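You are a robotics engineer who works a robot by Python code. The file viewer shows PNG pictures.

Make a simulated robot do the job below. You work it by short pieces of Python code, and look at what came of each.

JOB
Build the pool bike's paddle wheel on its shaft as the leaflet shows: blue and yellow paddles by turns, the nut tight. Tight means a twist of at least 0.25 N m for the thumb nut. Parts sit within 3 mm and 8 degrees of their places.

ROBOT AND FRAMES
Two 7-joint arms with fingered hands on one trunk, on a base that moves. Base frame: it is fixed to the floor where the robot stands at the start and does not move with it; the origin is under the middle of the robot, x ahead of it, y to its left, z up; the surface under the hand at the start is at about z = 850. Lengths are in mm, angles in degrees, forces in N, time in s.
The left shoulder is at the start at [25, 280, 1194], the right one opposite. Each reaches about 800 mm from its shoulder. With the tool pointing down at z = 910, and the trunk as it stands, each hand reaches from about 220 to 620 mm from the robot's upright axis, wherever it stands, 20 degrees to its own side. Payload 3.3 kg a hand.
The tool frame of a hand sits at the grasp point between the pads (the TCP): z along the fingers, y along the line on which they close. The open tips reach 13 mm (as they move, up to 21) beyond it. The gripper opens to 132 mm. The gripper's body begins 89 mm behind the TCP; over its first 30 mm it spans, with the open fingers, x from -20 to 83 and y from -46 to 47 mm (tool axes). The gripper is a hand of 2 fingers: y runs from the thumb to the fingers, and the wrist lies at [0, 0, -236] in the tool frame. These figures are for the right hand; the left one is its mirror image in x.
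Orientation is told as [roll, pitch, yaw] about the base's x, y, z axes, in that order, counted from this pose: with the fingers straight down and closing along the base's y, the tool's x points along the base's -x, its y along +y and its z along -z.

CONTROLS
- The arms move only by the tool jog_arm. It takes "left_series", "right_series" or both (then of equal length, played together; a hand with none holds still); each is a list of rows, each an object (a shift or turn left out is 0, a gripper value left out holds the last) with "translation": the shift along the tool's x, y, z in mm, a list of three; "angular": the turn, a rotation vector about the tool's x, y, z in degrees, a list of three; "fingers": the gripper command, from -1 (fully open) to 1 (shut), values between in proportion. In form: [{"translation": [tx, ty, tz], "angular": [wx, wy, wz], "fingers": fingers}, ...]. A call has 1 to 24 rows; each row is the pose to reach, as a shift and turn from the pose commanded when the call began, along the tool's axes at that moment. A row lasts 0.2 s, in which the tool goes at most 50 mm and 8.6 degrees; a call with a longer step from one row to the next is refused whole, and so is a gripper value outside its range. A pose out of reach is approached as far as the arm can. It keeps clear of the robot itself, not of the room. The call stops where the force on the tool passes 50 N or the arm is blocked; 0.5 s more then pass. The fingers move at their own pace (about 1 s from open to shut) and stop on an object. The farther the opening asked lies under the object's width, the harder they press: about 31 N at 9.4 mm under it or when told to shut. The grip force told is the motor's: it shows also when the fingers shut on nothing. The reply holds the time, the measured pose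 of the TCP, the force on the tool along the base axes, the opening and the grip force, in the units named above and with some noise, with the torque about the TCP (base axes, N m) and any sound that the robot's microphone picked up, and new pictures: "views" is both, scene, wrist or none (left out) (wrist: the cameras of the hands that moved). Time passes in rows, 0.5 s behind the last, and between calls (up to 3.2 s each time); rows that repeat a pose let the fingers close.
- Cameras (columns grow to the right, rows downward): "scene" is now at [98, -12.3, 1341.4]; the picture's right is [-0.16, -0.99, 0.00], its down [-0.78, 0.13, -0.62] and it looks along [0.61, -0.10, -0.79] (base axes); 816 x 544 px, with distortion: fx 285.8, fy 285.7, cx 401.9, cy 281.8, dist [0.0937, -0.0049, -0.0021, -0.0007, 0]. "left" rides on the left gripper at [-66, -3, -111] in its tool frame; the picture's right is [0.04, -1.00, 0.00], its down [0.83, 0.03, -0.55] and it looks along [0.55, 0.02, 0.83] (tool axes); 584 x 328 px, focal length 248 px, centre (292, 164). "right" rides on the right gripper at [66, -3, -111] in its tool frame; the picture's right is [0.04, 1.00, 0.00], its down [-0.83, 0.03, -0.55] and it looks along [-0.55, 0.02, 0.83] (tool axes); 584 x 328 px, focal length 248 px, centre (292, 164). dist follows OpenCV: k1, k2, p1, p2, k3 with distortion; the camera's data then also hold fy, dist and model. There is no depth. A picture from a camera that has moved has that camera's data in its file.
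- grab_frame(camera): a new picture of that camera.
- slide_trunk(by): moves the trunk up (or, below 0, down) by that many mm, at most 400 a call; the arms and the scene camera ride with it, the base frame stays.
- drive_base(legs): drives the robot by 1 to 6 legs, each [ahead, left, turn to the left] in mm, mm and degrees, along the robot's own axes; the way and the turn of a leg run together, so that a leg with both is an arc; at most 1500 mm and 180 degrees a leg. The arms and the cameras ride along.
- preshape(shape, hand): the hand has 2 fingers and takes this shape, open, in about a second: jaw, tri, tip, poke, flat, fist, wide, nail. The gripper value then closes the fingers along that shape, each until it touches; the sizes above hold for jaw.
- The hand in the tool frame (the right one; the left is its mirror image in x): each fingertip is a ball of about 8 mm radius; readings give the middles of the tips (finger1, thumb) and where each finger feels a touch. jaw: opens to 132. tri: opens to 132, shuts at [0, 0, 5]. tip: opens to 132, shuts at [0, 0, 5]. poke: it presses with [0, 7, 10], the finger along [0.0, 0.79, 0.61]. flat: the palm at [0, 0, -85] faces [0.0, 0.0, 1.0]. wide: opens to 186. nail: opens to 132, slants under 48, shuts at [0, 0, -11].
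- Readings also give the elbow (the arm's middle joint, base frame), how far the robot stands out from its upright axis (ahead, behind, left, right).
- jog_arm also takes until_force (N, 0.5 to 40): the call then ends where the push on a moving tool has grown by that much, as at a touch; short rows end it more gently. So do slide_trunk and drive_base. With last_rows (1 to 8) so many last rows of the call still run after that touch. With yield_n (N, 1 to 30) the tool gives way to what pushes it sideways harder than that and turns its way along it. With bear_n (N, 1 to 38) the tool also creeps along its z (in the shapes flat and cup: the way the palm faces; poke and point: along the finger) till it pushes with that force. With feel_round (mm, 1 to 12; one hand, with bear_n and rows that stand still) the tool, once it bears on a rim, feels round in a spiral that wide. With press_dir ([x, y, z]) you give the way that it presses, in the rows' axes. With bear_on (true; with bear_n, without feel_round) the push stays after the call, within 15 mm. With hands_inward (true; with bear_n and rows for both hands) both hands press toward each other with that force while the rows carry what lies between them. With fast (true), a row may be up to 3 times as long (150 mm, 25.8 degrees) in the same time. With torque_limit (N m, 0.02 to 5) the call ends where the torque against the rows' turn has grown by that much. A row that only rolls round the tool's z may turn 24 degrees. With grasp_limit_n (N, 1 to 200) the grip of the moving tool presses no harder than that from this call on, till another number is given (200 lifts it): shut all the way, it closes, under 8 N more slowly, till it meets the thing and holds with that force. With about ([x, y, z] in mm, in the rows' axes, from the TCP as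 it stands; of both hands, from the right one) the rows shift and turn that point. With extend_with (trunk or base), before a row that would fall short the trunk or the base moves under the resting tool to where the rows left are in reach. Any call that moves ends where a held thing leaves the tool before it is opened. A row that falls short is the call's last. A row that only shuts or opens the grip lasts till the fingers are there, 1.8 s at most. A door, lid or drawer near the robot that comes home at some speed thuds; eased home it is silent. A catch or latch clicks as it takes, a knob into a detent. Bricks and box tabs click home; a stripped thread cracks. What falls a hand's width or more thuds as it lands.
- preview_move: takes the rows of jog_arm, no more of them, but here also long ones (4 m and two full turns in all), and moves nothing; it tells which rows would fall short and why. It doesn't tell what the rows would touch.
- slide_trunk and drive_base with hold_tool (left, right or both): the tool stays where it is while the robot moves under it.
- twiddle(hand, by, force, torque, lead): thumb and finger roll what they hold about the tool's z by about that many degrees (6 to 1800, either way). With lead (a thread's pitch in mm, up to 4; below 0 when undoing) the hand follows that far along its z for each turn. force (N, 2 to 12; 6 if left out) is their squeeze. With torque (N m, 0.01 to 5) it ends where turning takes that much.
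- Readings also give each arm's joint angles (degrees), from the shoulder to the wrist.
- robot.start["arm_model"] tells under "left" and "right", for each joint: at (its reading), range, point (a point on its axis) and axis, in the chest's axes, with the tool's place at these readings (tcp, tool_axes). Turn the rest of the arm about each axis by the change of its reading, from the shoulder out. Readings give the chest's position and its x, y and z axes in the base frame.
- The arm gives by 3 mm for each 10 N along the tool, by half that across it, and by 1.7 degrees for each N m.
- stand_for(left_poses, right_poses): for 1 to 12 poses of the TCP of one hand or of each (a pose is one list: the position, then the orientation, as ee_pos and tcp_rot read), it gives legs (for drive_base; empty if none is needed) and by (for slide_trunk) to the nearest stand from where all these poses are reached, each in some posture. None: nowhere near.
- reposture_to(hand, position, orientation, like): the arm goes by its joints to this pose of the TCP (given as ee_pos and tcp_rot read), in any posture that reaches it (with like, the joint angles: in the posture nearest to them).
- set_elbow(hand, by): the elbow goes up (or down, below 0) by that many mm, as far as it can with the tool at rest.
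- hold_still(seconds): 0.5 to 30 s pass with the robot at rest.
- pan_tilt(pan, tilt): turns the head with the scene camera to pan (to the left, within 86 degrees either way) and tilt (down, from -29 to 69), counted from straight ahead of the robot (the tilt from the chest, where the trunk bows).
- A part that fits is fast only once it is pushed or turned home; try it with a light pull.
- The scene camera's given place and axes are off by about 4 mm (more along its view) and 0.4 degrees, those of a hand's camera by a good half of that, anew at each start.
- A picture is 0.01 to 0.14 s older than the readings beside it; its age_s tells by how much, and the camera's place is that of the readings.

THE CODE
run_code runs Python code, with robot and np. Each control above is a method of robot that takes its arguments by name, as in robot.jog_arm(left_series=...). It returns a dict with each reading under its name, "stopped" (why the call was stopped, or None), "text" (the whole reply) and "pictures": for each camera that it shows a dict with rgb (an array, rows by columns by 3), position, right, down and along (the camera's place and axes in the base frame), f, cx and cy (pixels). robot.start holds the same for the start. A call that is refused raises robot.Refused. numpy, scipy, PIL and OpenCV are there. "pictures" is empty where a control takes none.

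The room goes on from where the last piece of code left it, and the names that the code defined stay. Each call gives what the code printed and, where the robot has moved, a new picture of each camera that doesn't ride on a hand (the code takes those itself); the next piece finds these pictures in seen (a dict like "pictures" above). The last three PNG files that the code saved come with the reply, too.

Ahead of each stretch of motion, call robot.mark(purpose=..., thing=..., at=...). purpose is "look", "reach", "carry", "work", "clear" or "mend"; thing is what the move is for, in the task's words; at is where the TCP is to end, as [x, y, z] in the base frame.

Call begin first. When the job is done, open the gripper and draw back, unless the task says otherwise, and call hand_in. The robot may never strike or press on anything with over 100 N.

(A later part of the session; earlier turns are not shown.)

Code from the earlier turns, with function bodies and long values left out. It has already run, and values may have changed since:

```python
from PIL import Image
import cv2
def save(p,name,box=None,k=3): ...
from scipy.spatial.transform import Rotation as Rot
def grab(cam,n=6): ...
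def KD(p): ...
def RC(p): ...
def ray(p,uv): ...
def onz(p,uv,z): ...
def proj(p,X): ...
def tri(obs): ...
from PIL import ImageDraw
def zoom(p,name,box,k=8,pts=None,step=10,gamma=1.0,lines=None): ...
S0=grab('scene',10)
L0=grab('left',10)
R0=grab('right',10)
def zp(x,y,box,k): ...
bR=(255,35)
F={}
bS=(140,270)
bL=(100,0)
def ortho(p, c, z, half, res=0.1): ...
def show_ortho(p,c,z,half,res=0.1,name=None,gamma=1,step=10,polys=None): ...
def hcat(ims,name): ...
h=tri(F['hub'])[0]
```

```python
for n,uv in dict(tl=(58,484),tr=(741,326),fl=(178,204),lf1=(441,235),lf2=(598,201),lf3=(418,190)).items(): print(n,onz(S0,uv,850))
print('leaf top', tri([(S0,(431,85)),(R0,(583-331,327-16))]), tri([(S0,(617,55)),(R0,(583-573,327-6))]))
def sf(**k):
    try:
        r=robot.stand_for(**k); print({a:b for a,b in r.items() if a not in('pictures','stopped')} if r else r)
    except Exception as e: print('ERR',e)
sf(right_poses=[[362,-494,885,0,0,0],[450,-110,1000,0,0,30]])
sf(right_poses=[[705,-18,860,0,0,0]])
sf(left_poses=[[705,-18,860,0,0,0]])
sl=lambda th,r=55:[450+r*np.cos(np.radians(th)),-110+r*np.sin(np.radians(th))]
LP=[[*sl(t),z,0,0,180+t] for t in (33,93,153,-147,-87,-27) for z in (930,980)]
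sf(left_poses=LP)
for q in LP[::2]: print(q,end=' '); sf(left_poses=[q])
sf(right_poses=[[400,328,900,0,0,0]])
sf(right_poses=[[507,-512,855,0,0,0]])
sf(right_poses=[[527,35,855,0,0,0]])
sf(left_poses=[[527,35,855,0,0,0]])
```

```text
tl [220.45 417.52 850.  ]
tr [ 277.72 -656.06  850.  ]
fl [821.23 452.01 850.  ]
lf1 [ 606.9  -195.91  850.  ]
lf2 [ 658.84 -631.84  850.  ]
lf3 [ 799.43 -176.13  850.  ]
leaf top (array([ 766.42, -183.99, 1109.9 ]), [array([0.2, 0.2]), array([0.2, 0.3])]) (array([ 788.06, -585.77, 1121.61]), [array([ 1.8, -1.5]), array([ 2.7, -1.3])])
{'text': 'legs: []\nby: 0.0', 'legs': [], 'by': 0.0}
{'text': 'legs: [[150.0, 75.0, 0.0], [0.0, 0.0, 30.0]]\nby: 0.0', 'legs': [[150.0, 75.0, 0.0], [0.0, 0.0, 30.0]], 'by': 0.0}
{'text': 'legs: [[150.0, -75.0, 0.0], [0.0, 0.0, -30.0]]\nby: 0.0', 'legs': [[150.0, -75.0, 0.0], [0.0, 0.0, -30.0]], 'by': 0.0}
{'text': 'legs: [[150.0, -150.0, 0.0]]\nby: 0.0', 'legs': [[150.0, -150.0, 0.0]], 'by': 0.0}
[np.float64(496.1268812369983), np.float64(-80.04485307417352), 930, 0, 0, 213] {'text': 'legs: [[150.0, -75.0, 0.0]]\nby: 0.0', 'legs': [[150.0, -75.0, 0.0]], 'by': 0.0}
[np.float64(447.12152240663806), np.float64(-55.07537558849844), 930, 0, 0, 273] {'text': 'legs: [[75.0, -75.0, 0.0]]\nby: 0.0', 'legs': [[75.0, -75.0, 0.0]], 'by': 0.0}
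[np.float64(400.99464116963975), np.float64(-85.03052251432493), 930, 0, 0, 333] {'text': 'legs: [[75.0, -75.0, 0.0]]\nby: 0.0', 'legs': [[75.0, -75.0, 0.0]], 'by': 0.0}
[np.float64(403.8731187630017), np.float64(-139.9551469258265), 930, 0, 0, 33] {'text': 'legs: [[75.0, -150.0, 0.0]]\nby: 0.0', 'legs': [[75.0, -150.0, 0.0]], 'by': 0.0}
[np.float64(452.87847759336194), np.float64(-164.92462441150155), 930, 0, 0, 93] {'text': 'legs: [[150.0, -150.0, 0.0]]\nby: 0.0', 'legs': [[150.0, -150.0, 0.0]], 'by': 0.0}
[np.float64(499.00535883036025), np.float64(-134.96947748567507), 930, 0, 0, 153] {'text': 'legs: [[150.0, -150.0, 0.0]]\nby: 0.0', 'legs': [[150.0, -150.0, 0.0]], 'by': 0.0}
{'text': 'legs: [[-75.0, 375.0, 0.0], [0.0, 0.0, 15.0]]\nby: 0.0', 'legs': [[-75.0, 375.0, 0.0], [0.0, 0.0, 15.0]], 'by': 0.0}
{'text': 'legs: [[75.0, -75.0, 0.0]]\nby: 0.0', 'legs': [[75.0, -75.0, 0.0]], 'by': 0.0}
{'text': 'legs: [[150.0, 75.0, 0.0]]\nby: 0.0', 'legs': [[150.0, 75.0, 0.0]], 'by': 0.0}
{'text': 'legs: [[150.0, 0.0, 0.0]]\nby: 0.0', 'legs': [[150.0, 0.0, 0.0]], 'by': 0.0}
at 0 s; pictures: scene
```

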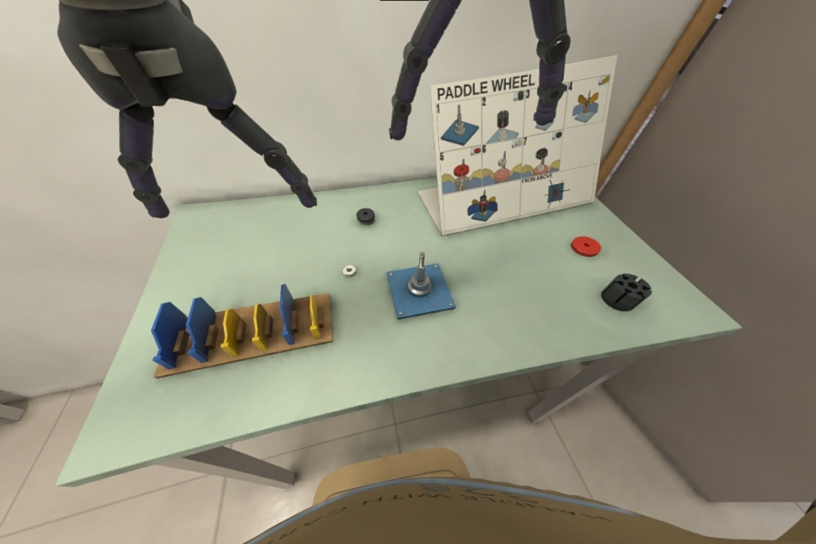

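```python
def ony(p,uv,y):
    d=ray(p,uv); o=np.array(p['position']); return o+d*(y-o[1])/d[1]
for n,uv in dict(box_front_low=(678,302),box_front_top=(690,354),cyl_base=(695,392),cyl=(700,425),chest=(690,470),plate=(676,277)).items():
    print(n,ony(L0,(uv[0]/2,uv[1]/2),0))
for uv in [(350,303),(700,275),(1100,240)]: print('edge',onz(L0,(uv[0]/2,uv[1]/2),850))
AM=robot.start['arm_model']
def fk_chest(hand,q):
    m=AM[hand]; R=np.eye(3); t=np.zeros(3); pts=[]
    for i in range(7):
        a=np.array(m['axis'][i]);a/=np.linalg.norm(a);p=np.array(m['point'][i])
        pts.append(R@p+t)
        Ri=Rot.from_rotvec(a*np.radians(q[i]-m['at'][i])).as_matrix()
        t=R@(p-Ri@p)+t; R=R@Ri
    return R@np.array(m['tcp'])+t, R@np.array(m['tool_axes']).T, np.array(pts)
RD=np.diag([-1.,1,-1])
def Rof(rpy): return Rot.from_euler('xyz',rpy,degrees=True).as_matrix()@RD
def rpyof(R): return Rot.from_matrix(R@RD).as_euler('xyz',degrees=True)
st=robot.start
CP=np.array(st['chest position']);CA=np.array(st['chest axes']).T
for h in ('left','right'):
    p,R,_=fk_chest(h,st[h+'_joint angles']); print(CP+CA@p,rpyof(CA@R),st[h+'_ee_pos'])
from scipy.optimize import least_squares
def ik(hand,pos,R,q0,cp=None,ca=None,w=0.02):
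    cp=CP if cp is None else cp; ca=CA if ca is None else ca
    lo,hi=np.array(AM[hand]['range']).T
    q0=np.clip(q0,lo+1,hi-1)
    def f(q):
        p,Rr,_=fk_chest(hand,q)
        return np.r_[cp+ca@p-pos, 5*np.degrees(Rot.from_matrix(ca@Rr@R.T).as_rotvec()), w*(q-q0)]
    r=least_squares(f,q0,bounds=(lo,hi),max_nfev=60)
    return r.x,np.linalg.norm(r.fun[:6])
for sh in [(0,0),(60,-100),(100,-75),(100,-150)]:
    print('shift',sh)
    cp=CP+[*sh,0]
    for nm,pos,yaw in [('p0',(400,328,900),183),('p5',(400,98,900),183)]+[('s%d'%t,(*sl(t),930),180+t) for t in (33,93,153,-147,-87,-27)]+[('wash',(527,35,855),180),('nut',(705,-18,860),180)]:
        q0=np.array(st['left_joint angles']);q0[6]=((-114.8+yaw+25+180)%360-180)
        q,e=ik('left',np.array(pos),Rof([0,0,yaw]),q0,cp); print(' L',nm,yaw,np.round(q),round(e,1))
zoom(L0,'a.png',(230,120,420,328),5)
```

```text
box_front_low [ 96.2   -0.   650.49]
box_front_top [ 80.51   0.   751.94]
cyl_base [ 56.34   0.   796.15]
cyl [ 39.48   0.   834.64]
chest [-62.71   0.   813.49]
plate [121.04   0.   622.5 ]
edge [227.31 346.94 850.  ]
edge [243.28  20.78 850.  ]
edge [ 263.08 -323.4   850.  ]
[ 388.04  119.54 1141.92] [ 0.01 -0.14  0.07] [391.6, 121.0, 1140.0]
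[ 383.25 -132.73 1213.13] [-0.05 -0.07 -0.01] [387.1, -132.5, 1211.9]
shift (0, 0)
 L p0 183 [ 120.   37. -136.  102.  -59.   17.   64.] 0.0
 L p5 183 [ 113.    2. -121.   89.  -60.   22.   90.] 0.0
 L s33 213 [ 111.  -23. -132.   50.  -47.   42.  120.] 66.7
 L s93 273 [ 116.  -23. -133.   60.  -44.   43. -172.] 35.1
 L s153 333 [ 108.  -23. -108.   57.  -72.   24. -124.] 35.5
 L s-147 33 [ 106.  -23. -104.   58.  -69.   19.  -62.] 70.7
 L s-87 93 [ 106.  -23. -110.   53.  -62.   23.   -4.] 100.9
 L s-27 153 [ 109.  -23. -124.   50.  -51.   34.   58.] 99.3
 L wash 180 [  96.  -23. -147.   31.  -49.   48.   73.] 26.5
 L nut 180 [  91.  -21. -147.   19.  -37.   41.   73.] 158.3
shift (60, -100)
 L p0 183 [ 130.   57. -144.  111.  -65.   12.   49.] 0.0
 L p5 183 [ 117.   23. -123.  118.  -60.   11.   94.] 0.0
 L s33 213 [ 113.  -18. -127.   60.  -61.   39.  114.] 0.0
 L s93 273 [ 119.   -8. -123.   86.  -55.   30. -172.] 0.0
 L s153 333 [ 116.   -9. -112.   91.  -63.   24. -106.] 0.0
 L s-147 33 [ 116.  -21. -113.   76.  -64.   30.  -48.] 0.0
 L s-87 93 [ 108.  -23. -108.   57.  -74.   25.   -5.] 20.7
 L s-27 153 [ 112.  -23. -125.   54.  -61.   39.   55.] 19.2
 L wash 180 [ 105.   -1. -131.   68.  -55.   27.   72.] 0.0
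 L nut 180 [  93.  -16. -147.   22.  -45.   46.   64.] 91.0
shift (100, -75)
 L p0 183 [ 131.   62. -140.  124.  -69.    7.   58.] 0.0
 L p5 183 [ 116.   19. -119.  126.  -60.    8.  106.] 0.0
 L s33 213 [ 115.  -18. -120.   69.  -62.   33.  122.] 0.0
 L s93 273 [ 117.   -9. -113.   91.  -62.   25. -167.] 0.0
 L s153 333 [ 117.  -13. -108.   95.  -64.   22.  -97.] 0.0
 L s-147 33 [106. -23. -97.  74. -81.  16. -49.] 2.6
 L s-87 93 [ 106.  -23. -100.   64.  -77.   18.    2.] 26.3
 L s-27 153 [ 108.  -23. -110.   56.  -73.   27.   54.] 19.6
 L wash 180 [ 106.    0. -127.   80.  -56.   21.   81.] 0.0
 L nut 180 [  94.  -19. -147.   24.  -47.   47.   66.] 69.9
shift (100, -150)
 L p0 183 [ 137.   71. -145.  112.  -75.    8.   38.] 0.0
 L p5 183 [ 120.   34. -125.  131.  -61.    6.   94.] 0.0
 L s33 213 [ 116.   -2. -118.   86.  -62.   26.  122.] 0.0
 L s93 273 [ 118.    5. -115.  105.  -62.   20. -168.] 0.0
 L s153 333 [ 118.    1. -110.  111.  -63.   17.  -97.] 0.0
 L s-147 33 [ 117.  -10. -109.   99.  -63.   21.  -37.] 0.0
 L s-87 93 [ 116.  -16. -114.   80.  -63.   28.   11.] 0.0
 L s-27 153 [ 115.  -14. -119.   73.  -62.   31.   62.] 0.0
 L wash 180 [ 108.   13. -129.   88.  -55.   17.   75.] 0.0
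 L nut 180 [  94.  -13. -147.   24.  -50.   48.   58.] 53.9
at 0 s; pictures: a.png
```

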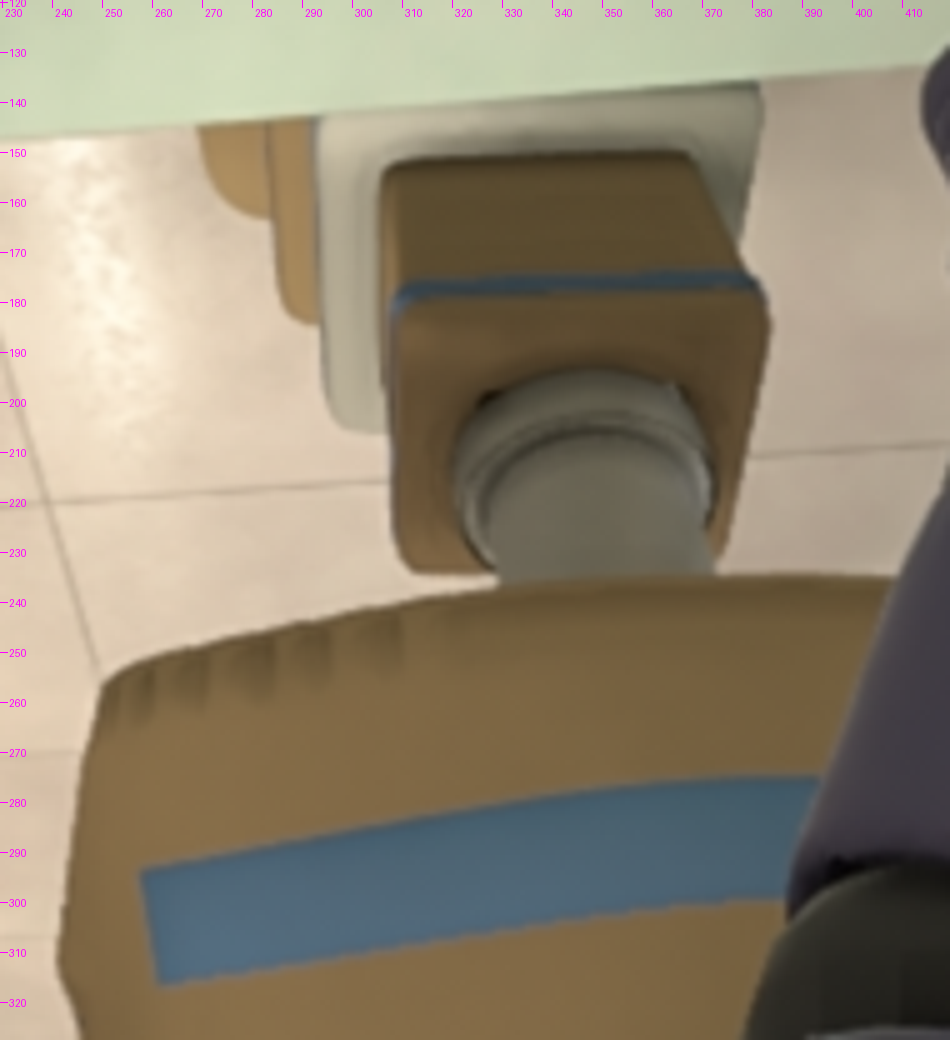

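```python
print('legs',onz(S0,(294,482),0),onz(S0,(530,420),0), onz(S0,(294,473),0))
for z in (0,300,450): print('pouf',z,onz(L0,(490,210),z),onz(L0,(540,200),z))
def inv_stand(P,s):
    c,sn=np.cos(np.radians(s[2])),np.sin(np.radians(s[2]))
    out=[]
    for q in P:
        dx,dy=q[0]-s[0],q[1]-s[1]
        out.append([float(c*dx+sn*dy),float(-sn*dx+c*dy),float(q[2]-(s[3] if len(s)>3 else 0)),q[3],q[4],float((q[5]-s[2]+180)%360-180)])
    return out
def ok(hand,P,s):
    res=[]
    for q in inv_stand(P,s):
        r=robot.stand_for(**{hand+'_poses':[q]})
        res.append('.' if r and r.get('legs')==[] and r.get('by')==0 else 'X')
    return ''.join(res)
LPs=[[400,328,900,0,0,183],[400,98,900,0,0,183]]+[[*sl(t),990,0,0,180+t] for t in (33,93,153,-147,-87,-27)]+[[527,35,853,0,0,180],[705,-18,860,0,0,180]]
RPs=[[362,-494,885,0,0,0],[450,-110,1010,0,0,30],[450,-110,930,0,0,0],[507,-512,853,0,0,0]]
import time
for s in [(120,-130,0),(140,-130,0),(140,-110,-10),(140,-100,-15),(130,-90,-20)]:
    t=time.time();print(s,ok('left',LPs,s),ok('right',RPs,s),round(time.time()-t,1))
```

```text
legs [262.12 366.54   0.  ] [ 313.05 -596.76    0.  ] [289.6  369.19   0.  ]
pouf 0 [ -810.96 -1199.68     0.  ] [ -731.43 -1497.95     0.  ]
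pouf 300 [-507.2  -883.85  300.  ] [ -446.75 -1110.59   300.  ]
pouf 450 [-355.33 -725.94  450.  ] [-304.41 -916.91  450.  ]
(120, -130, 0) ......X..X .X.. 3.3
(140, -130, 0) ......X..X X... 3.3
(140, -110, -10) .X.......X .XX. 3.3
(140, -100, -15) .X.......X .XX. 3.1
(130, -90, -20) .X.......X .XXX 3.2
at 0 s; pictures: scene
```

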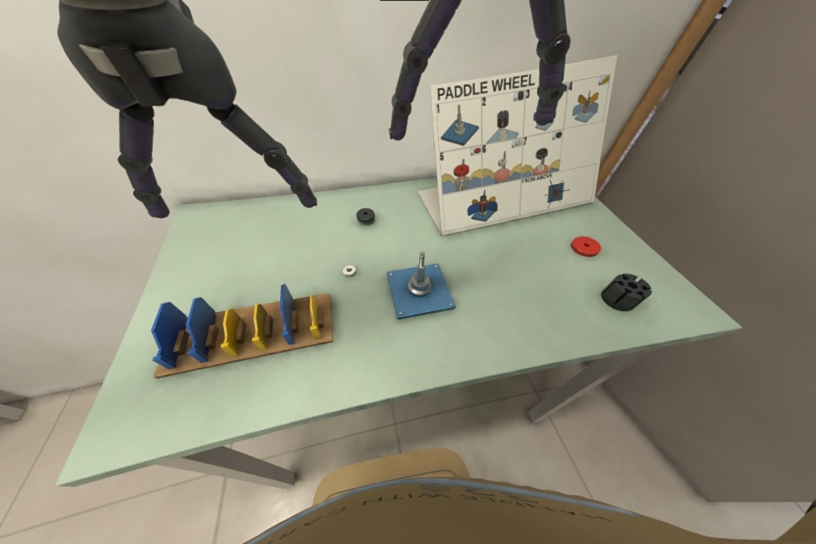

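```python
def rowto(p0,R0_,p,R,f=None):
    r={'translation':[float(v) for v in R0_.T@(np.array(p)-p0)],'angular':[float(v) for v in np.degrees(Rot.from_matrix(R0_.T@R).as_rotvec())]}
    if f is not None: r['fingers']=float(f)
    return r
def pv(hand,poses):
    p0=np.array(st[hand+'_ee_pos']);Rr=Rof(st[hand+'_tcp_rot'])
    rows=[rowto(p0,Rr,q[:3],Rof(q[3:])) for q in poses]
    return robot.preview_move(**{hand+'_series':rows})
s=(140,-110,-10)
for q in inv_stand([[705,-18,860,0,0,0]],s): print(q,pv('left',[q]))
for q in inv_stand([[450,-110,980,0,0,0]],s): print(q,pv('right',[q]))
for s in [(120,-130,0),(140,-140,0),(140,-110,-10),(140,-140,-10),(130,-150,-5)]:
    out=[]
    for hand,PP in (('left',LPs),('right',RPs)):
        for q in inv_stand(PP,s):
            q0=np.array(st[hand+'_joint angles'])
            if hand=='left': q0=np.array([115,0,-120,90,-60,25,((-114.8+q[5]+25+180)%360-180)])
            else: q0=np.array([115,0,-120,90,-60,25,60])
            qq,e=ik(hand,np.array(q[:3]),Rof(q[3:]),q0)
            out.append('%d/%d/%d'%(e,qq[1],qq[3]))
    print(s,' '.join(out))
```

```text
[540.44074810654, 188.7135336589388, 860.0, 0, 0, 10.0] {'stopped': None, 'text': 'every row is in reach\nleft fingertips at the last pose, as now bent (base frame): [[527.0, 260.0, 857.0], [553.0, 114.0, 857.0]]', 'every row is in reach': '', 'left fingertips at the last pose, as now bent (base frame)': [[527.0, 260.0, 857.0], [553.0, 114.0, 857.0]], 'pictures': {}}
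[305.2904034337845, 53.8309350767484, 980.0, 0, 0, 10.0] {'stopped': None, 'text': "right hand would fall short: row 1 (row 1: the arm would meet the robot's body; short by 66.0 mm and 2.0 degrees; the last pose is in reach with the trunk moved by -250.0 mm; with extend_with the robot looks for a place from which the rows are in reach)\nright fingertips at the last pose, as now bent (base frame): [[292.0, 126.0, 975.0], [317.0, -19.0, 975.0]]", 'right hand would fall short': "row 1 (row 1: the arm would meet the robot's body; short by 66.0 mm and 2.0 degrees; the last pose is in reach with the trunk moved by -250.0 mm; with extend_with the robot looks for a place from which the rows are in reach)", 'right fingertips at the last pose, as now bent (base frame)': [[292.0, 126.0, 975.0], [317.0, -19.0, 975.0]], 'pictures': {}}
(120, -130, 0) 0/76/119 0/28/134 0/-4/87 0/3/106 0/0/111 0/-11/98 0/-18/79 0/-15/74 0/10/93 44/-15/24 0/62/141 0/-14/83 0/-15/83 0/44/100
(140, -140, 0) 0/80/122 0/30/140 0/0/95 0/5/113 0/0/118 0/-9/105 0/-15/87 0/-11/82 0/13/100 28/-14/25 7/58/143 0/-15/85 0/-17/86 0/46/106
(140, -110, -10) 50/82/133 19/20/143 0/5/104 0/10/120 0/3/122 0/-6/108 0/-10/92 0/-4/90 0/21/111 2/-8/27 0/51/132 0/-20/80 0/-22/80 0/32/89
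(140, -140, -10) 66/84/123 25/31/143 0/11/109 0/15/125 0/8/129 0/0/116 0/-4/101 0/0/98 0/26/114 0/-1/41 0/45/134 12/-22/77 15/-22/75 0/29/92
(130, -150, -5) 29/82/118 0/28/143 0/6/102 0/12/118 0/6/123 0/-3/111 0/-7/94 0/-3/90 0/21/105 16/-9/26 0/49/139 4/-22/74 5/-22/71 0/35/97
at 0 s; pictures: scene
```

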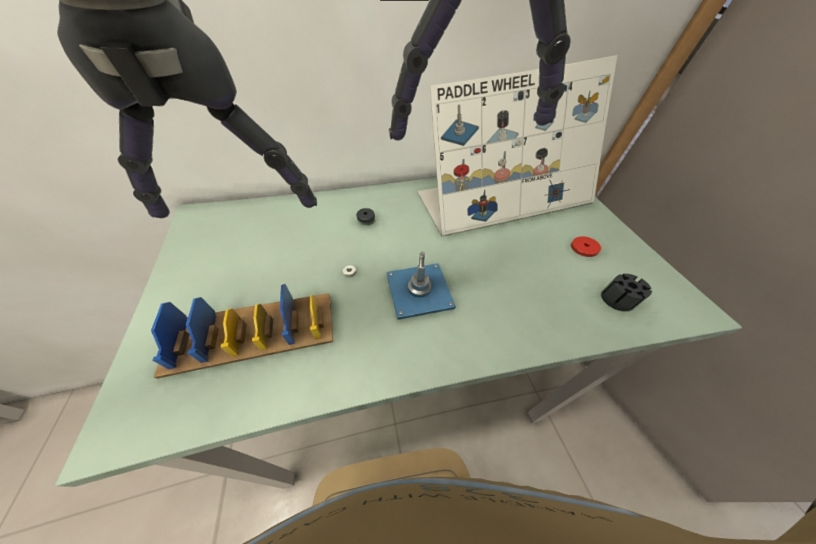

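```python
for cam in ('right','left','scene'):
    ps=[robot.grab_frame(camera=cam)['pictures'][cam] for i in range(8)]
    print(cam,np.std([p['position'] for p in ps],0),np.degrees(np.std([p['along'] for p in ps],0)), np.mean([p['position'] for p in ps],0))
for h,p in (('right',R0),('left',L0)):
    Rt=Rof(st[h+'_tcp_rot']); print(h,Rt.T@(p['position']-st[h+'_ee_pos']),np.round(RC(p)@Rt,4).tolist())
def pvok(hand,poses):
    r=pv(hand,poses); return '.' if 'every row is in reach' in r else r['text'].split('\n')[0][20:150]
for s in [(100,-170,0),(80,-200,0),(110,-200,0)]:
    print(s)
    for q in inv_stand(LPs[:8],s):
        yaw=q[5]%360
        if yaw>260: yaw-=360
        seq=[[391,200,1100,0,0,yaw/2],[*q[:5],yaw]]
        print('  ',np.round(q[:3]),yaw,pvok('left',seq))
print(pvok('right',[[362,-494,960,0,0,2],[362,-494,880,0,0,2],[362,-494,1020,0,0,2],[450,-110,1010,0,0,33],[450,-110,910,0,0,33]]))
```

```text
right [0. 0. 0.] [0. 0. 0.] [ 320.6 -133.6 1323.5]
left [0. 0. 0.] [0. 0. 0.] [ 455.5  117.1 1250.8]
scene [0. 0. 0.] [0. 0. 0.] [  98.   -12.3 1341.4]
right [  66.69   -1.1  -111.48] [[0.0407, 0.9992, 0.002], [-0.8321, 0.0349, -0.5535], [-0.5531, 0.0209, 0.8328]]
left [ -63.71   -3.9  -110.91] [[0.0417, -0.9991, 0.0004], [0.8337, 0.0345, -0.5511], [0.5506, 0.0233, 0.8344]]
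(100, -170, 0)
   [300. 498. 900.] 183.0  short: row 2 (row 2: joint 3, 7 at its end (1 is at the shoulder); short by 168.0 mm and 121.0 degrees; another posture of the ar
   [300. 268. 900.] 183.0  short: row 2 (row 2: joint 3, 7 at its end (1 is at the shoulder); short by 80.0 mm and 93.0 degrees; another posture of the arm 
   [396.  90. 990.] 213.0  short: row 2 (row 2: joint 3, 7 at its end (1 is at the shoulder); short by 29.0 mm and 49.0 degrees; another posture of the arm 
   [347. 115. 990.] -87.0 .
   [301.  85. 990.] -27.0 .
   [304.  30. 990.] 33.0 .
   [353.   5. 990.] 93.0 .
   [399.  35. 990.] 153.0 .
(80, -200, 0)
   [320. 528. 900.] 183.0  short: row 2 (row 2: joint 3, 7 at its end (1 is at the shoulder); short by 183.0 mm and 126.0 degrees; another posture of the ar
   [320. 298. 900.] 183.0  short: row 2 (row 2: joint 3, 7 at its end (1 is at the shoulder); short by 86.0 mm and 99.0 degrees; another posture of the arm 
   [416. 120. 990.] 213.0  short: row 2 (row 2: joint 3, 7 at its end (1 is at the shoulder); short by 31.0 mm and 57.0 degrees; another posture of the arm 
   [367. 145. 990.] -87.0 .
   [321. 115. 990.] -27.0 .
   [324.  60. 990.] 33.0 .
   [373.  35. 990.] 93.0 .
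   [419.  65. 990.] 153.0 .
(110, -200, 0)
   [290. 528. 900.] 183.0  short: row 2 (row 2: joint 3, 7 at its end (1 is at the shoulder); short by 184.0 mm and 124.0 degrees; another posture of the ar
   [290. 298. 900.] 183.0  short: row 2 (row 2: joint 3, 7 at its end (1 is at the shoulder); short by 88.0 mm and 96.0 degrees; another posture of the arm 
   [386. 120. 990.] 213.0  short: row 2 (row 2: joint 3, 7 at its end (1 is at the shoulder); short by 27.0 mm and 51.0 degrees; another posture of the arm 
   [337. 145. 990.] -87.0 .
   [291. 115. 990.] -27.0 .
   [294.  60. 990.] 33.0 .
   [343.  35. 990.] 93.0 .
   [389.  65. 990.] 153.0 .
.
at 0 s; pictures: scene
```

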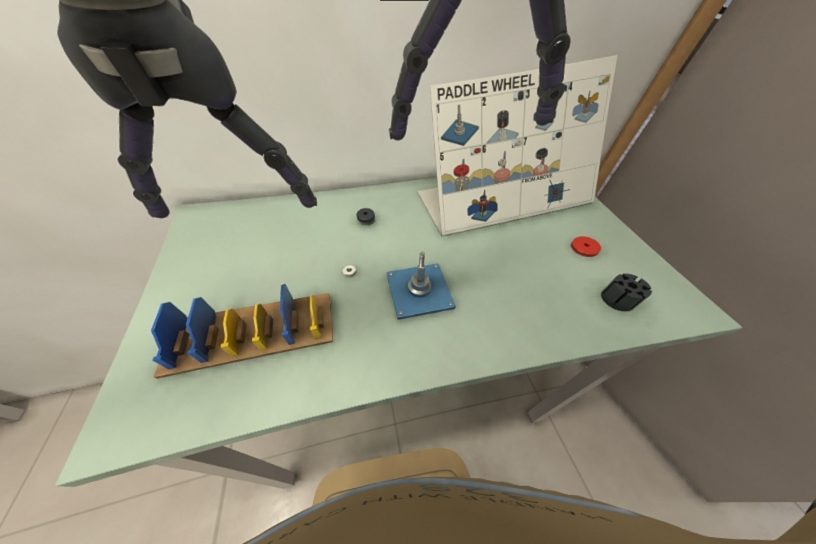

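```python
class S_: pass
G=S_(); G.last=dict(robot.start); G.yaw={'left':0.,'right':0.}; G.f={'left':-1.,'right':-1.}; G.log=[]
def upd(r):
    for k,v in r.items():
        if k!='pictures': G.last[k]=v
    for h in ('left','right'):
        if h+'_tcp_rot' in r:
            y=r[h+'_tcp_rot'][2]; G.yaw[h]+= (y-G.yaw[h]+180)%360-180
    G.log.append({k:v for k,v in r.items() if k!='pictures'})
    return r
def pose(h): 
    r=G.last[h+'_tcp_rot']; return np.array([*G.last[h+'_ee_pos'],r[0],r[1],G.yaw[h]],float)
def brief(r,h):
    print(h,'t',r.get('clock'),'pos',r[h+'_ee_pos'],'rot',r[h+'_tcp_rot'],'F',r[h+'_wrist_force'],'T',r[h+'_torque'],'w',r[h+'_grip_width'],'gf',r[h+'_grasp_force'],'stopped',r['stopped'])
    known=('left_','right_','clock','trunk travel','robot x','stands out','chest','head pan')
    for l in r['text'].split('\n'):
        if not l.startswith(known): print('   |',l)
def W(w): return float(np.clip(1-w/66.,-1,1))
def mkrow(P0,P,f=None):
    Ra=Rof(P0[3:]); dy=P[5]-P0[5]
    rv=np.degrees(Rot.from_matrix(Ra.T@Rof(P[3:])).as_rotvec())
    if abs(dy)>120:
        n=np.linalg.norm(rv)
        if rv[2]*(-dy)<0: rv=rv*(n-360)/n
    r={'translation':[float(v) for v in Ra.T@(P[:3]-P0[:3])],'angular':[float(v) for v in rv]}
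    if f is not None: r['fingers']=float(f)
    return r
def path(P0,wps,vmax=45,wmax=8.2,blend=40,n=None):
    pts=[np.array(P0,float)]+[np.array(w,float) for w in wps]
    dense=[pts[0]]
    def seg(a,b):
        for t in np.linspace(0,1,30)[1:]: dense.append(a+(b-a)*t)
    for i in range(1,len(pts)-1):
        a,b,c=pts[i-1:i+2]
        la=np.linalg.norm((b-a)[:3])+1e-6; lc=np.linalg.norm((c-b)[:3])+1e-6
        bl=blend[i-1] if np.ndim(blend) else blend
        s=b+(a-b)*min(.5,bl/la); e=b+(c-b)*min(.5,bl/lc)
        seg(dense[-1],s)
        for t in np.linspace(0,1,30)[1:]: dense.append((1-t)**2*s+2*t*(1-t)*b+t*t*e)
    seg(dense[-1],pts[-1]); D=np.array(dense); d=np.diff(D,axis=0)
    c=np.r_[0,np.cumsum(np.maximum(np.linalg.norm(d[:,:3],axis=1)/vmax,np.linalg.norm(d[:,3:],axis=1)/wmax)+1e-9)]
    N=1
    while True:
        k=np.arange(N); v=np.minimum(1,np.minimum((k+1)/2.,(N-k)/2.5))
        if v.sum()>=c[-1] and (n is None or N>=n): break
        N+=1
    s=np.cumsum(v)/v.sum()*c[-1]
    return np.array([[np.interp(x,c,D[:,j]) for j in range(6)] for x in s])
def go(h,wps,w=None,wspan=(0,1),vmax=45,wmax=8.2,blend=40,n=None,hold=0,dry=False,P0=None,quiet=False,**kw):
    P0=pose(h) if P0 is None else np.array(P0,float); Q=path(P0,wps,vmax,wmax,blend,n)
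    if hold: Q=np.vstack([Q]+[Q[-1:]]*hold)
    N=len(Q); fs=[None]*N
    if w is not None:
        f0=G.f[h]; f1=W(w)
        fs=[f0+(f1-f0)*np.clip(((i+1)/N-wspan[0])/(wspan[1]-wspan[0]),0,1) for i in range(N)]
    if dry:
        idx=np.unique(np.linspace(0,N-1,min(N,24)).round().astype(int))
        r=robot.preview_move(**{h+'_series':[mkrow(P0,Q[i]) for i in idx]}); print(N,'rows;',r['text'].split('\n')[0]); return r
    nc=-(-N//24); cuts=np.linspace(0,N,nc+1).round().astype(int); base=P0
    for a,b in zip(cuts[:-1],cuts[1:]):
        r=upd(robot.jog_arm(**{h+'_series':[mkrow(base,Q[i],fs[i]) for i in range(a,b)]},**kw))
        base=Q[b-1]
        if fs[b-1] is not None: G.f[h]=fs[b-1]
        if r['stopped']: break
    if not quiet: brief(r,h)
    return r
def grip(h,w,rows=1,**kw):
    r=upd(robot.jog_arm(**{h+'_series':[{'fingers':W(w)}]*rows},**kw)); G.f[h]=W(w); brief(r,h); return r
def shot(h,n=8):
    p=grab(h,n); p['tcp']=pose(h) if h!='scene' else None
    if h!='scene':
        Rt=Rof(p['tcp'][3:]); print('mount',Rt.T@(p['position']-p['tcp'][:3]))
    return p
tgt=[362,-494,955,0,0,2.5]
robot.mark(purpose='reach',thing='hub',at=tgt[:3])
go('right',[[365,-470,1040,0,0,2.5],tgt],w=90,blend=70)
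R1=shot('right'); save(R1,'a.png',k=2)
S1=shot('scene'); zoom(S1,'b.png',(425,45,625,150),7)
```

```text
right t 3.6 pos [360.8, -493.1, 954.8] rot [-0.1, 0.0, 2.8] F [-0.3, -0.2, 0.2] T [-0.01, 0.01, -0.03] w 87.2 gf 0.1 stopped None
   | right joints allow a turn about the tool's z of: [150.0, -190.0]
mount [  66.1    -2.67 -111.1 ]
at 4 s; pictures: scene, a.png, b.png
```

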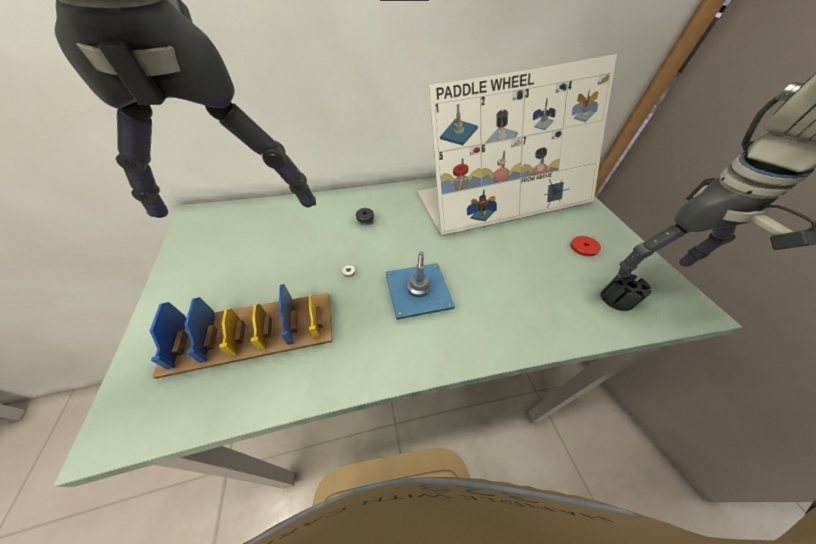

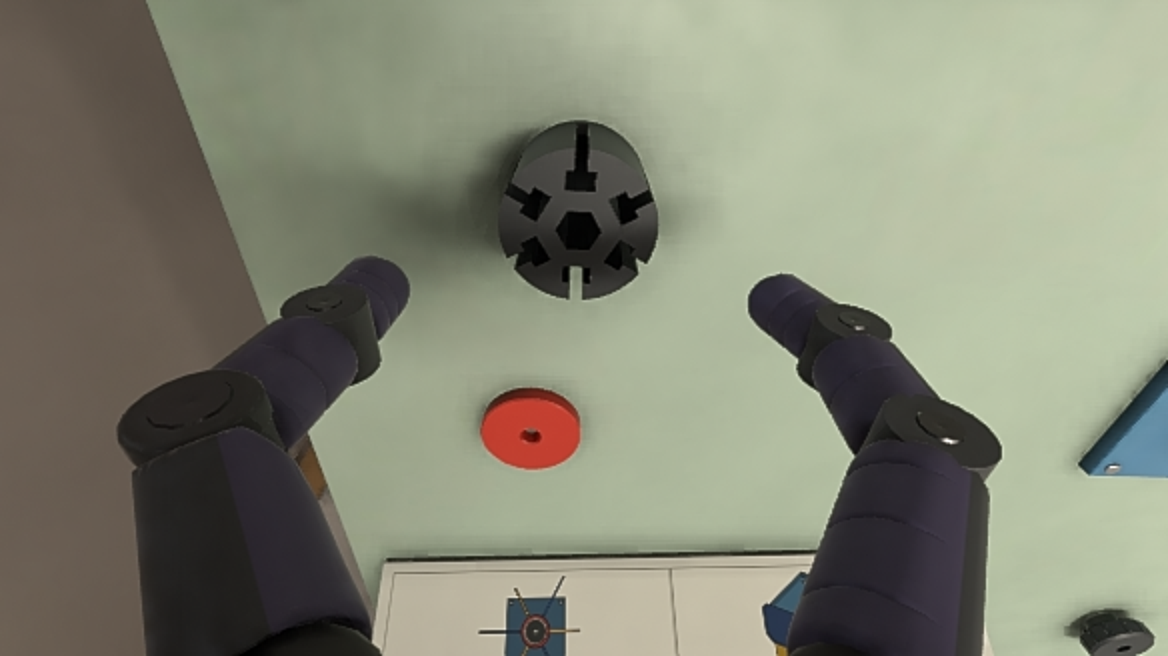

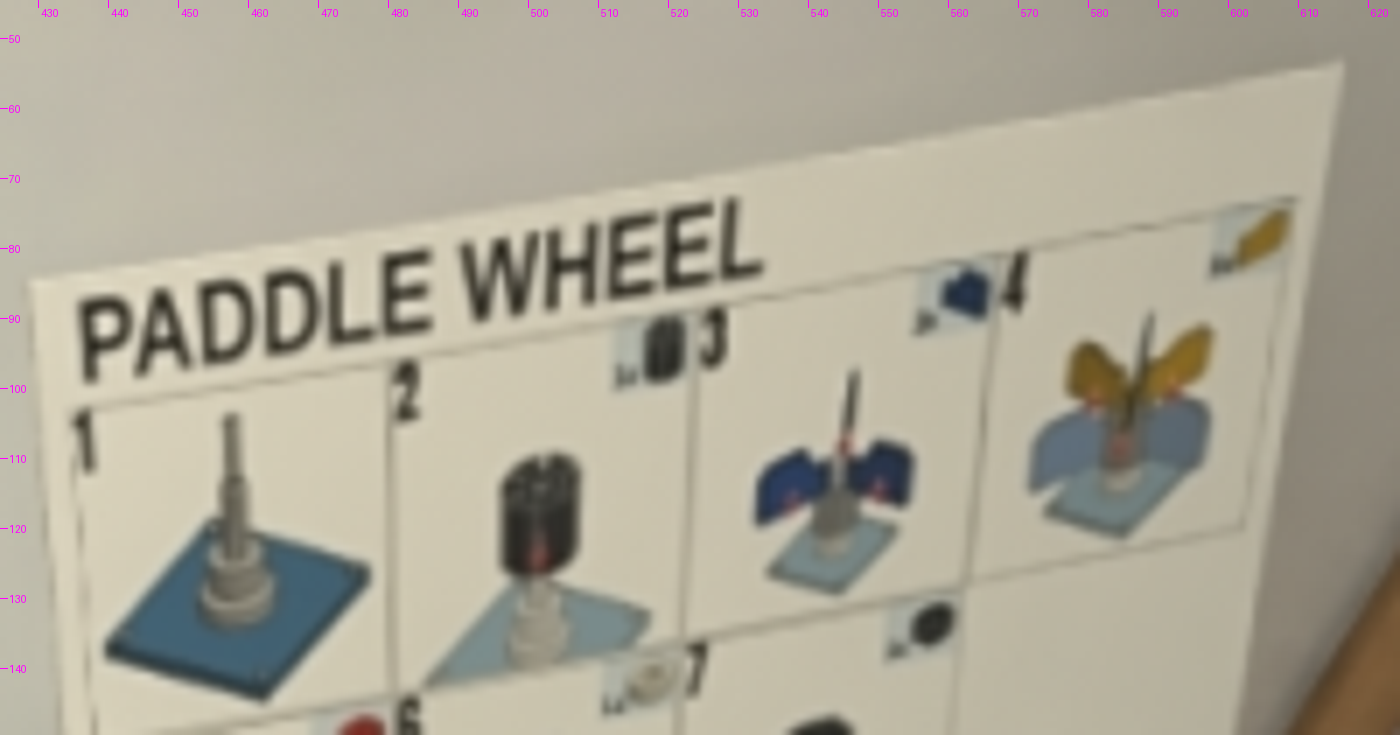

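```python
zoom(R1,'a.png',(240,52,340,158),10,gamma=.5)
hcat([zoom(R1,None,(232,188,298,242),10),zoom(R1,None,(525,170,584,328),6)],'b.png')
hcat([zoom(R1,None,(125,115,215,200),8,gamma=.5),zoom(R1,None,(365,125,455,210),8,gamma=.5)],'c.png')
print(G.last['right_fingertips'],G.last['chest position'],G.last['chest axes'],G.last['robot x, y, heading'],S1['position'])
```

```text
[[0.2, 52.9, 5.8], [0.2, -53.9, 4.4]] [10.5, -2.5, 1192.6] [[0.9996, 0.0001, -0.0295], [0.0, 1.0, 0.0019], [0.0295, -0.0019, 0.9996]] [-1.2, 0.5, 0.1] [  97.9  -15.  1340.6]
at 4 s; pictures: a.png, b.png, c.png
```

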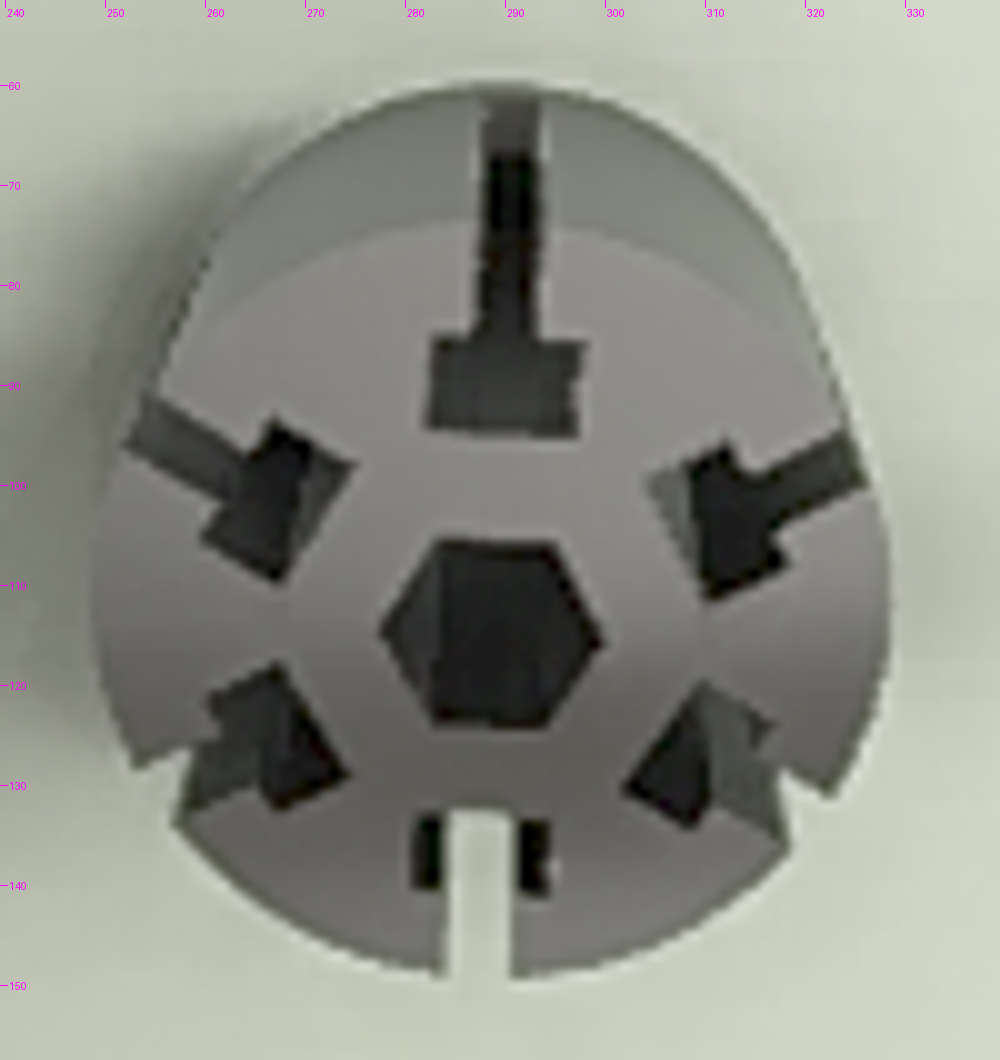

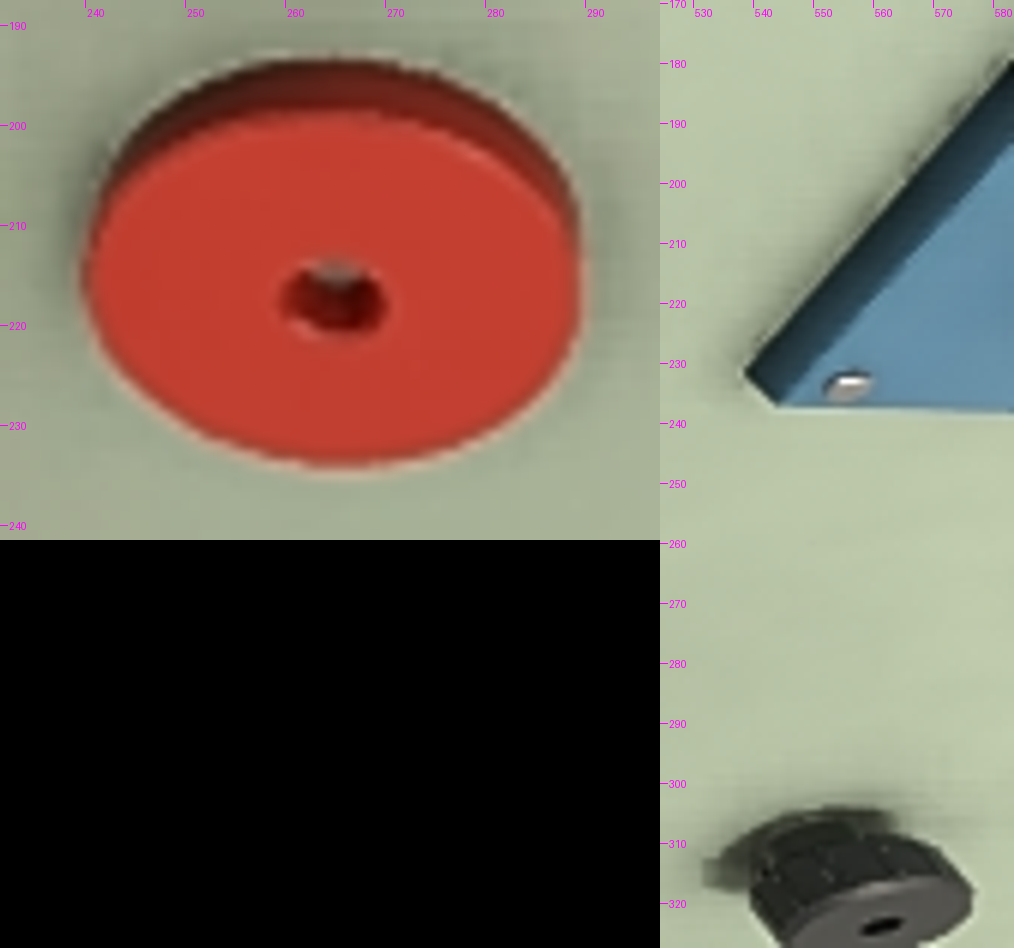

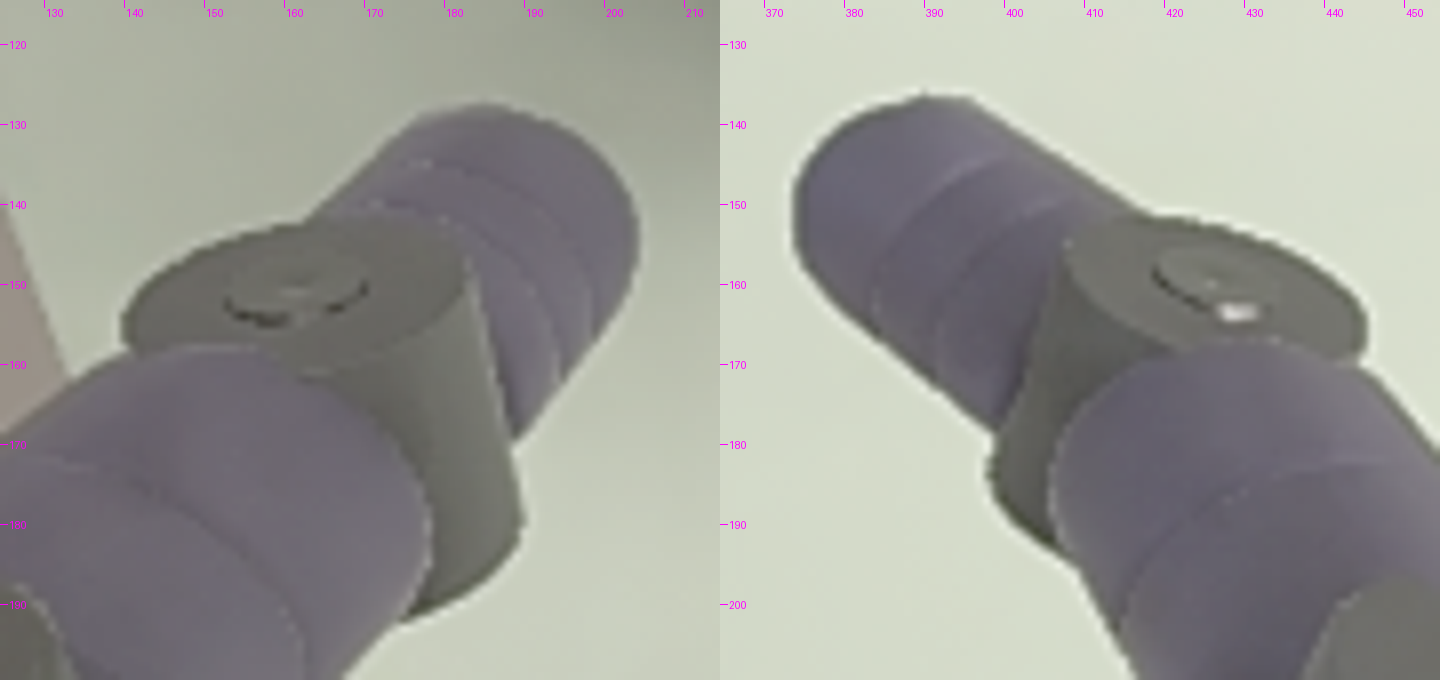

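```python
S0['cam']='scene';S1['cam']='scene';L0['cam']='left';R0['cam']='right';R1['cam']='right'
_shot=shot
def shot(h,n=8):
    p=_shot(h,n); p['cam']=h; return p
F['hub'].append((R1,zp(491,634,(240,52),10)))
F['red'].append((R1,zp(334,297,(232,188),10)))
F['screw_fr'].append((R1,zp(848-660,385,(525,170),6)))
F['nut'].append((R1,zp(881-660,926,(525,170),6)))
CAL={c:np.zeros(6) for c in ('scene','left','right')}
def cor(p,cal=None,d=None):
    c=(CAL if cal is None else cal)[p['cam']]
    if d is not None: c=c+d
    M=RC(p); q=dict(p); q['position']=p['position']+M.T@c[:3]
    M2=Rot.from_rotvec(np.radians(c[3:])).as_matrix()@M
    q['right'],q['down'],q['along']=M2
    if p['cam']!='scene': q['cx']=p['cx']-.5;q['cy']=p['cy']-.5
    return q
def pj(q,X):
    X=np.atleast_2d(X); Xc=(X-q['position'])@np.array([q['right'],q['down'],q['along']]).T
    x=Xc[:,0]/Xc[:,2]; y=Xc[:,1]/Xc[:,2]; K,D=KD(q); r2=x*x+y*y; rad=1+D[0]*r2+D[1]*r2**2
    xd=x*rad+2*D[2]*x*y+D[3]*(r2+2*x*x); yd=y*rad+D[2]*(r2+2*y*y)+2*D[3]*x*y
    return np.stack([K[0,0]*xd+K[0,2],K[1,1]*yd+K[1,2]],-1)
PT={}
def bundle(verbose=True,sp=0.4,sr=0.05,extra=None):
    names=[k for k in F if len(F[k])>1]; cams=list(CAL)
    shots=[]; 
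    for k in names:
        for p,uv in F[k]:
            if not any(p is s for s in shots): shots.append(p)
    sid={id(p):i for i,p in enumerate(shots)}
    X0=np.array([tri([(cor(p),uv) for p,uv in F[k]])[0] for k in names])
    obs=[[ (j,uv) for j,k in enumerate(names) for p,uv in F[k] if p is s] for s in shots]
    ns=len(shots)
    def f(x):
        cal={c:x[6*i:6*i+6] for i,c in enumerate(cams)}; d=x[18:18+6*ns].reshape(-1,6); X=x[18+6*ns:].reshape(-1,3)
        res=[]
        for i,s in enumerate(shots):
            q=cor(s,cal,d[i]); js=[j for j,_ in obs[i]]; uv=np.array([u for _,u in obs[i]])
            res.append(((pj(q,X[js])-uv)/0.35).ravel())
        for c in cams:
            a,b=(3,.35) if c=='scene' else (1.6,.2)
            res.append(np.r_[cal[c][:3]/a,cal[c][3:]/b])
        res.append((d/np.array([sp]*3+[sr]*3)).ravel())
        if extra: res.append(extra(cal,dict(zip(names,X))))
        return np.concatenate(res)
    x0=np.r_[np.concatenate([CAL[c] for c in cams]),np.zeros(6*ns),X0.ravel()]
    r=least_squares(f,x0,loss='soft_l1',f_scale=2.); x=r.x
    C=np.linalg.inv(r.jac.T@r.jac); sd=np.sqrt(np.diag(C))
    for i,c in enumerate(cams): CAL[c]=x[6*i:6*i+6].copy(); print(c,CAL[c],'+-',sd[6*i:6*i+6])
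    d=x[18:18+6*ns].reshape(-1,6)
    for i,s in enumerate(shots): s['d']=d[i]
    X=x[18+6*ns:].reshape(-1,3); SX=sd[18+6*ns:].reshape(-1,3)
    for j,k in enumerate(names):
        PT[k]=X[j]
        if verbose: print(k,X[j],'+-',SX[j],' '.join(str(np.round(pj(cor(p,d=p['d']),X[j])[0]-uv,1)) for p,uv in F[k]))
    if verbose: print('shot dev',np.abs(d).max(0))
bundle()
def cc(p): return cor(p,d=p.get('d'))
h=PT['hub']; show_ortho(cc(R1),h,h[2],32,res=.07,name='a.png',gamma=.5,step=5)
q=cc(R1); Rt=Rof(R1['tcp'][3:])
for uv,t in ((zp(510,240,(125,115),8),G.last['right_fingertips'][1]),(zp(925-720,215,(365,125),8),G.last['right_fingertips'][0])):
    print(uv,pj(q,R1['tcp'][:3]+Rt@np.array(t)))
```

```text
scene [ 0.48  0.86  1.2  -0.16 -0.21  0.12] +- [1.87 2.14 1.67 0.23 0.17 0.16]
left [-0.15  0.54 -1.45  0.01  0.04  0.06] +- [1.38 1.59 1.54 0.2  0.18 0.2 ]
right [ 0.12 -0.82  0.66  0.03 -0.16  0.14] +- [1.31 1.5  1.46 0.15 0.16 0.11]
screw_nl [393.43 -61.5  862.4 ] +- [2.11 1.55 2.87] [0.2 0.1] [0.1 0.1]
screw_nr [ 399.15 -163.55  860.58] +- [2.06 1.63 2.84] [-0.1 -0. ] [-0.1 -0. ]
screw_fl [495.9  -56.34 861.38] +- [2.54 1.62 3.22] [-0. -0.] [-0. -0.]
screw_fr [ 501.38 -158.3   862.1 ] +- [1.87 1.66 1.76] [0. 0.] [-0.   0.1] [ 0. -0.]
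tip [ 448.22 -109.59  964.9 ] +- [2.13 1.46 2.4 ] [0. 0.] [0. 0.]
washer [522.77  32.43 860.01] +- [2.79 1.75 3.44] [-0.1 -0.1] [-0.1 -0.1]
nut [694.59 -19.51 873.16] +- [2.31 1.8  2.22] [-0.1 -0.1] [-0.1  0. ] [ 0.  -0.1]
red [ 506.51 -510.54  862.04] +- [2.1  1.55 2.08] [0.  0.1] [ 0.2 -0.3] [-0.1  0.3]
hub [ 363.84 -494.67  897.69] +- [1.76 1.41 2.1 ] [ 0.  -0.1] [-0.   0.2] [ 0.  -0.1]
T0 [354.22 325.84 896.29] +- [1.86 3.11 4.11] [0.2 0. ] [-0.2  0.1]
T1 [356.64 279.68 896.39] +- [1.82 2.66 3.98] [-0. -0.] [ 0. -0.]
T2 [358.74 233.9  896.9 ] +- [1.79 2.27 3.85] [-0.1  0. ] [ 0.1 -0. ]
T3 [361.33 188.   897.16] +- [1.77 1.94 3.74] [ 0. -0.] [-0.  0.]
T4 [363.64 142.15 897.51] +- [1.76 1.69 3.64] [ 0.2 -0. ] [-0.1  0.1]
T5 [366.05  96.49 897.7 ] +- [1.76 1.54 3.56] [-0.1  0. ] [ 0.1 -0. ]
rack_nr [357.78  71.13 856.82] +- [1.8  1.55 3.98] [-0.1  0.1] [ 0.1 -0. ]
shot dev [0.03 0.08 0.16 0.   0.01 0.01]
(188.25, 144.5) [[189.11 144.2 ]]
(390.125, 151.375) [[388.19 150.2 ]]
at 4 s; pictures: a.png
```

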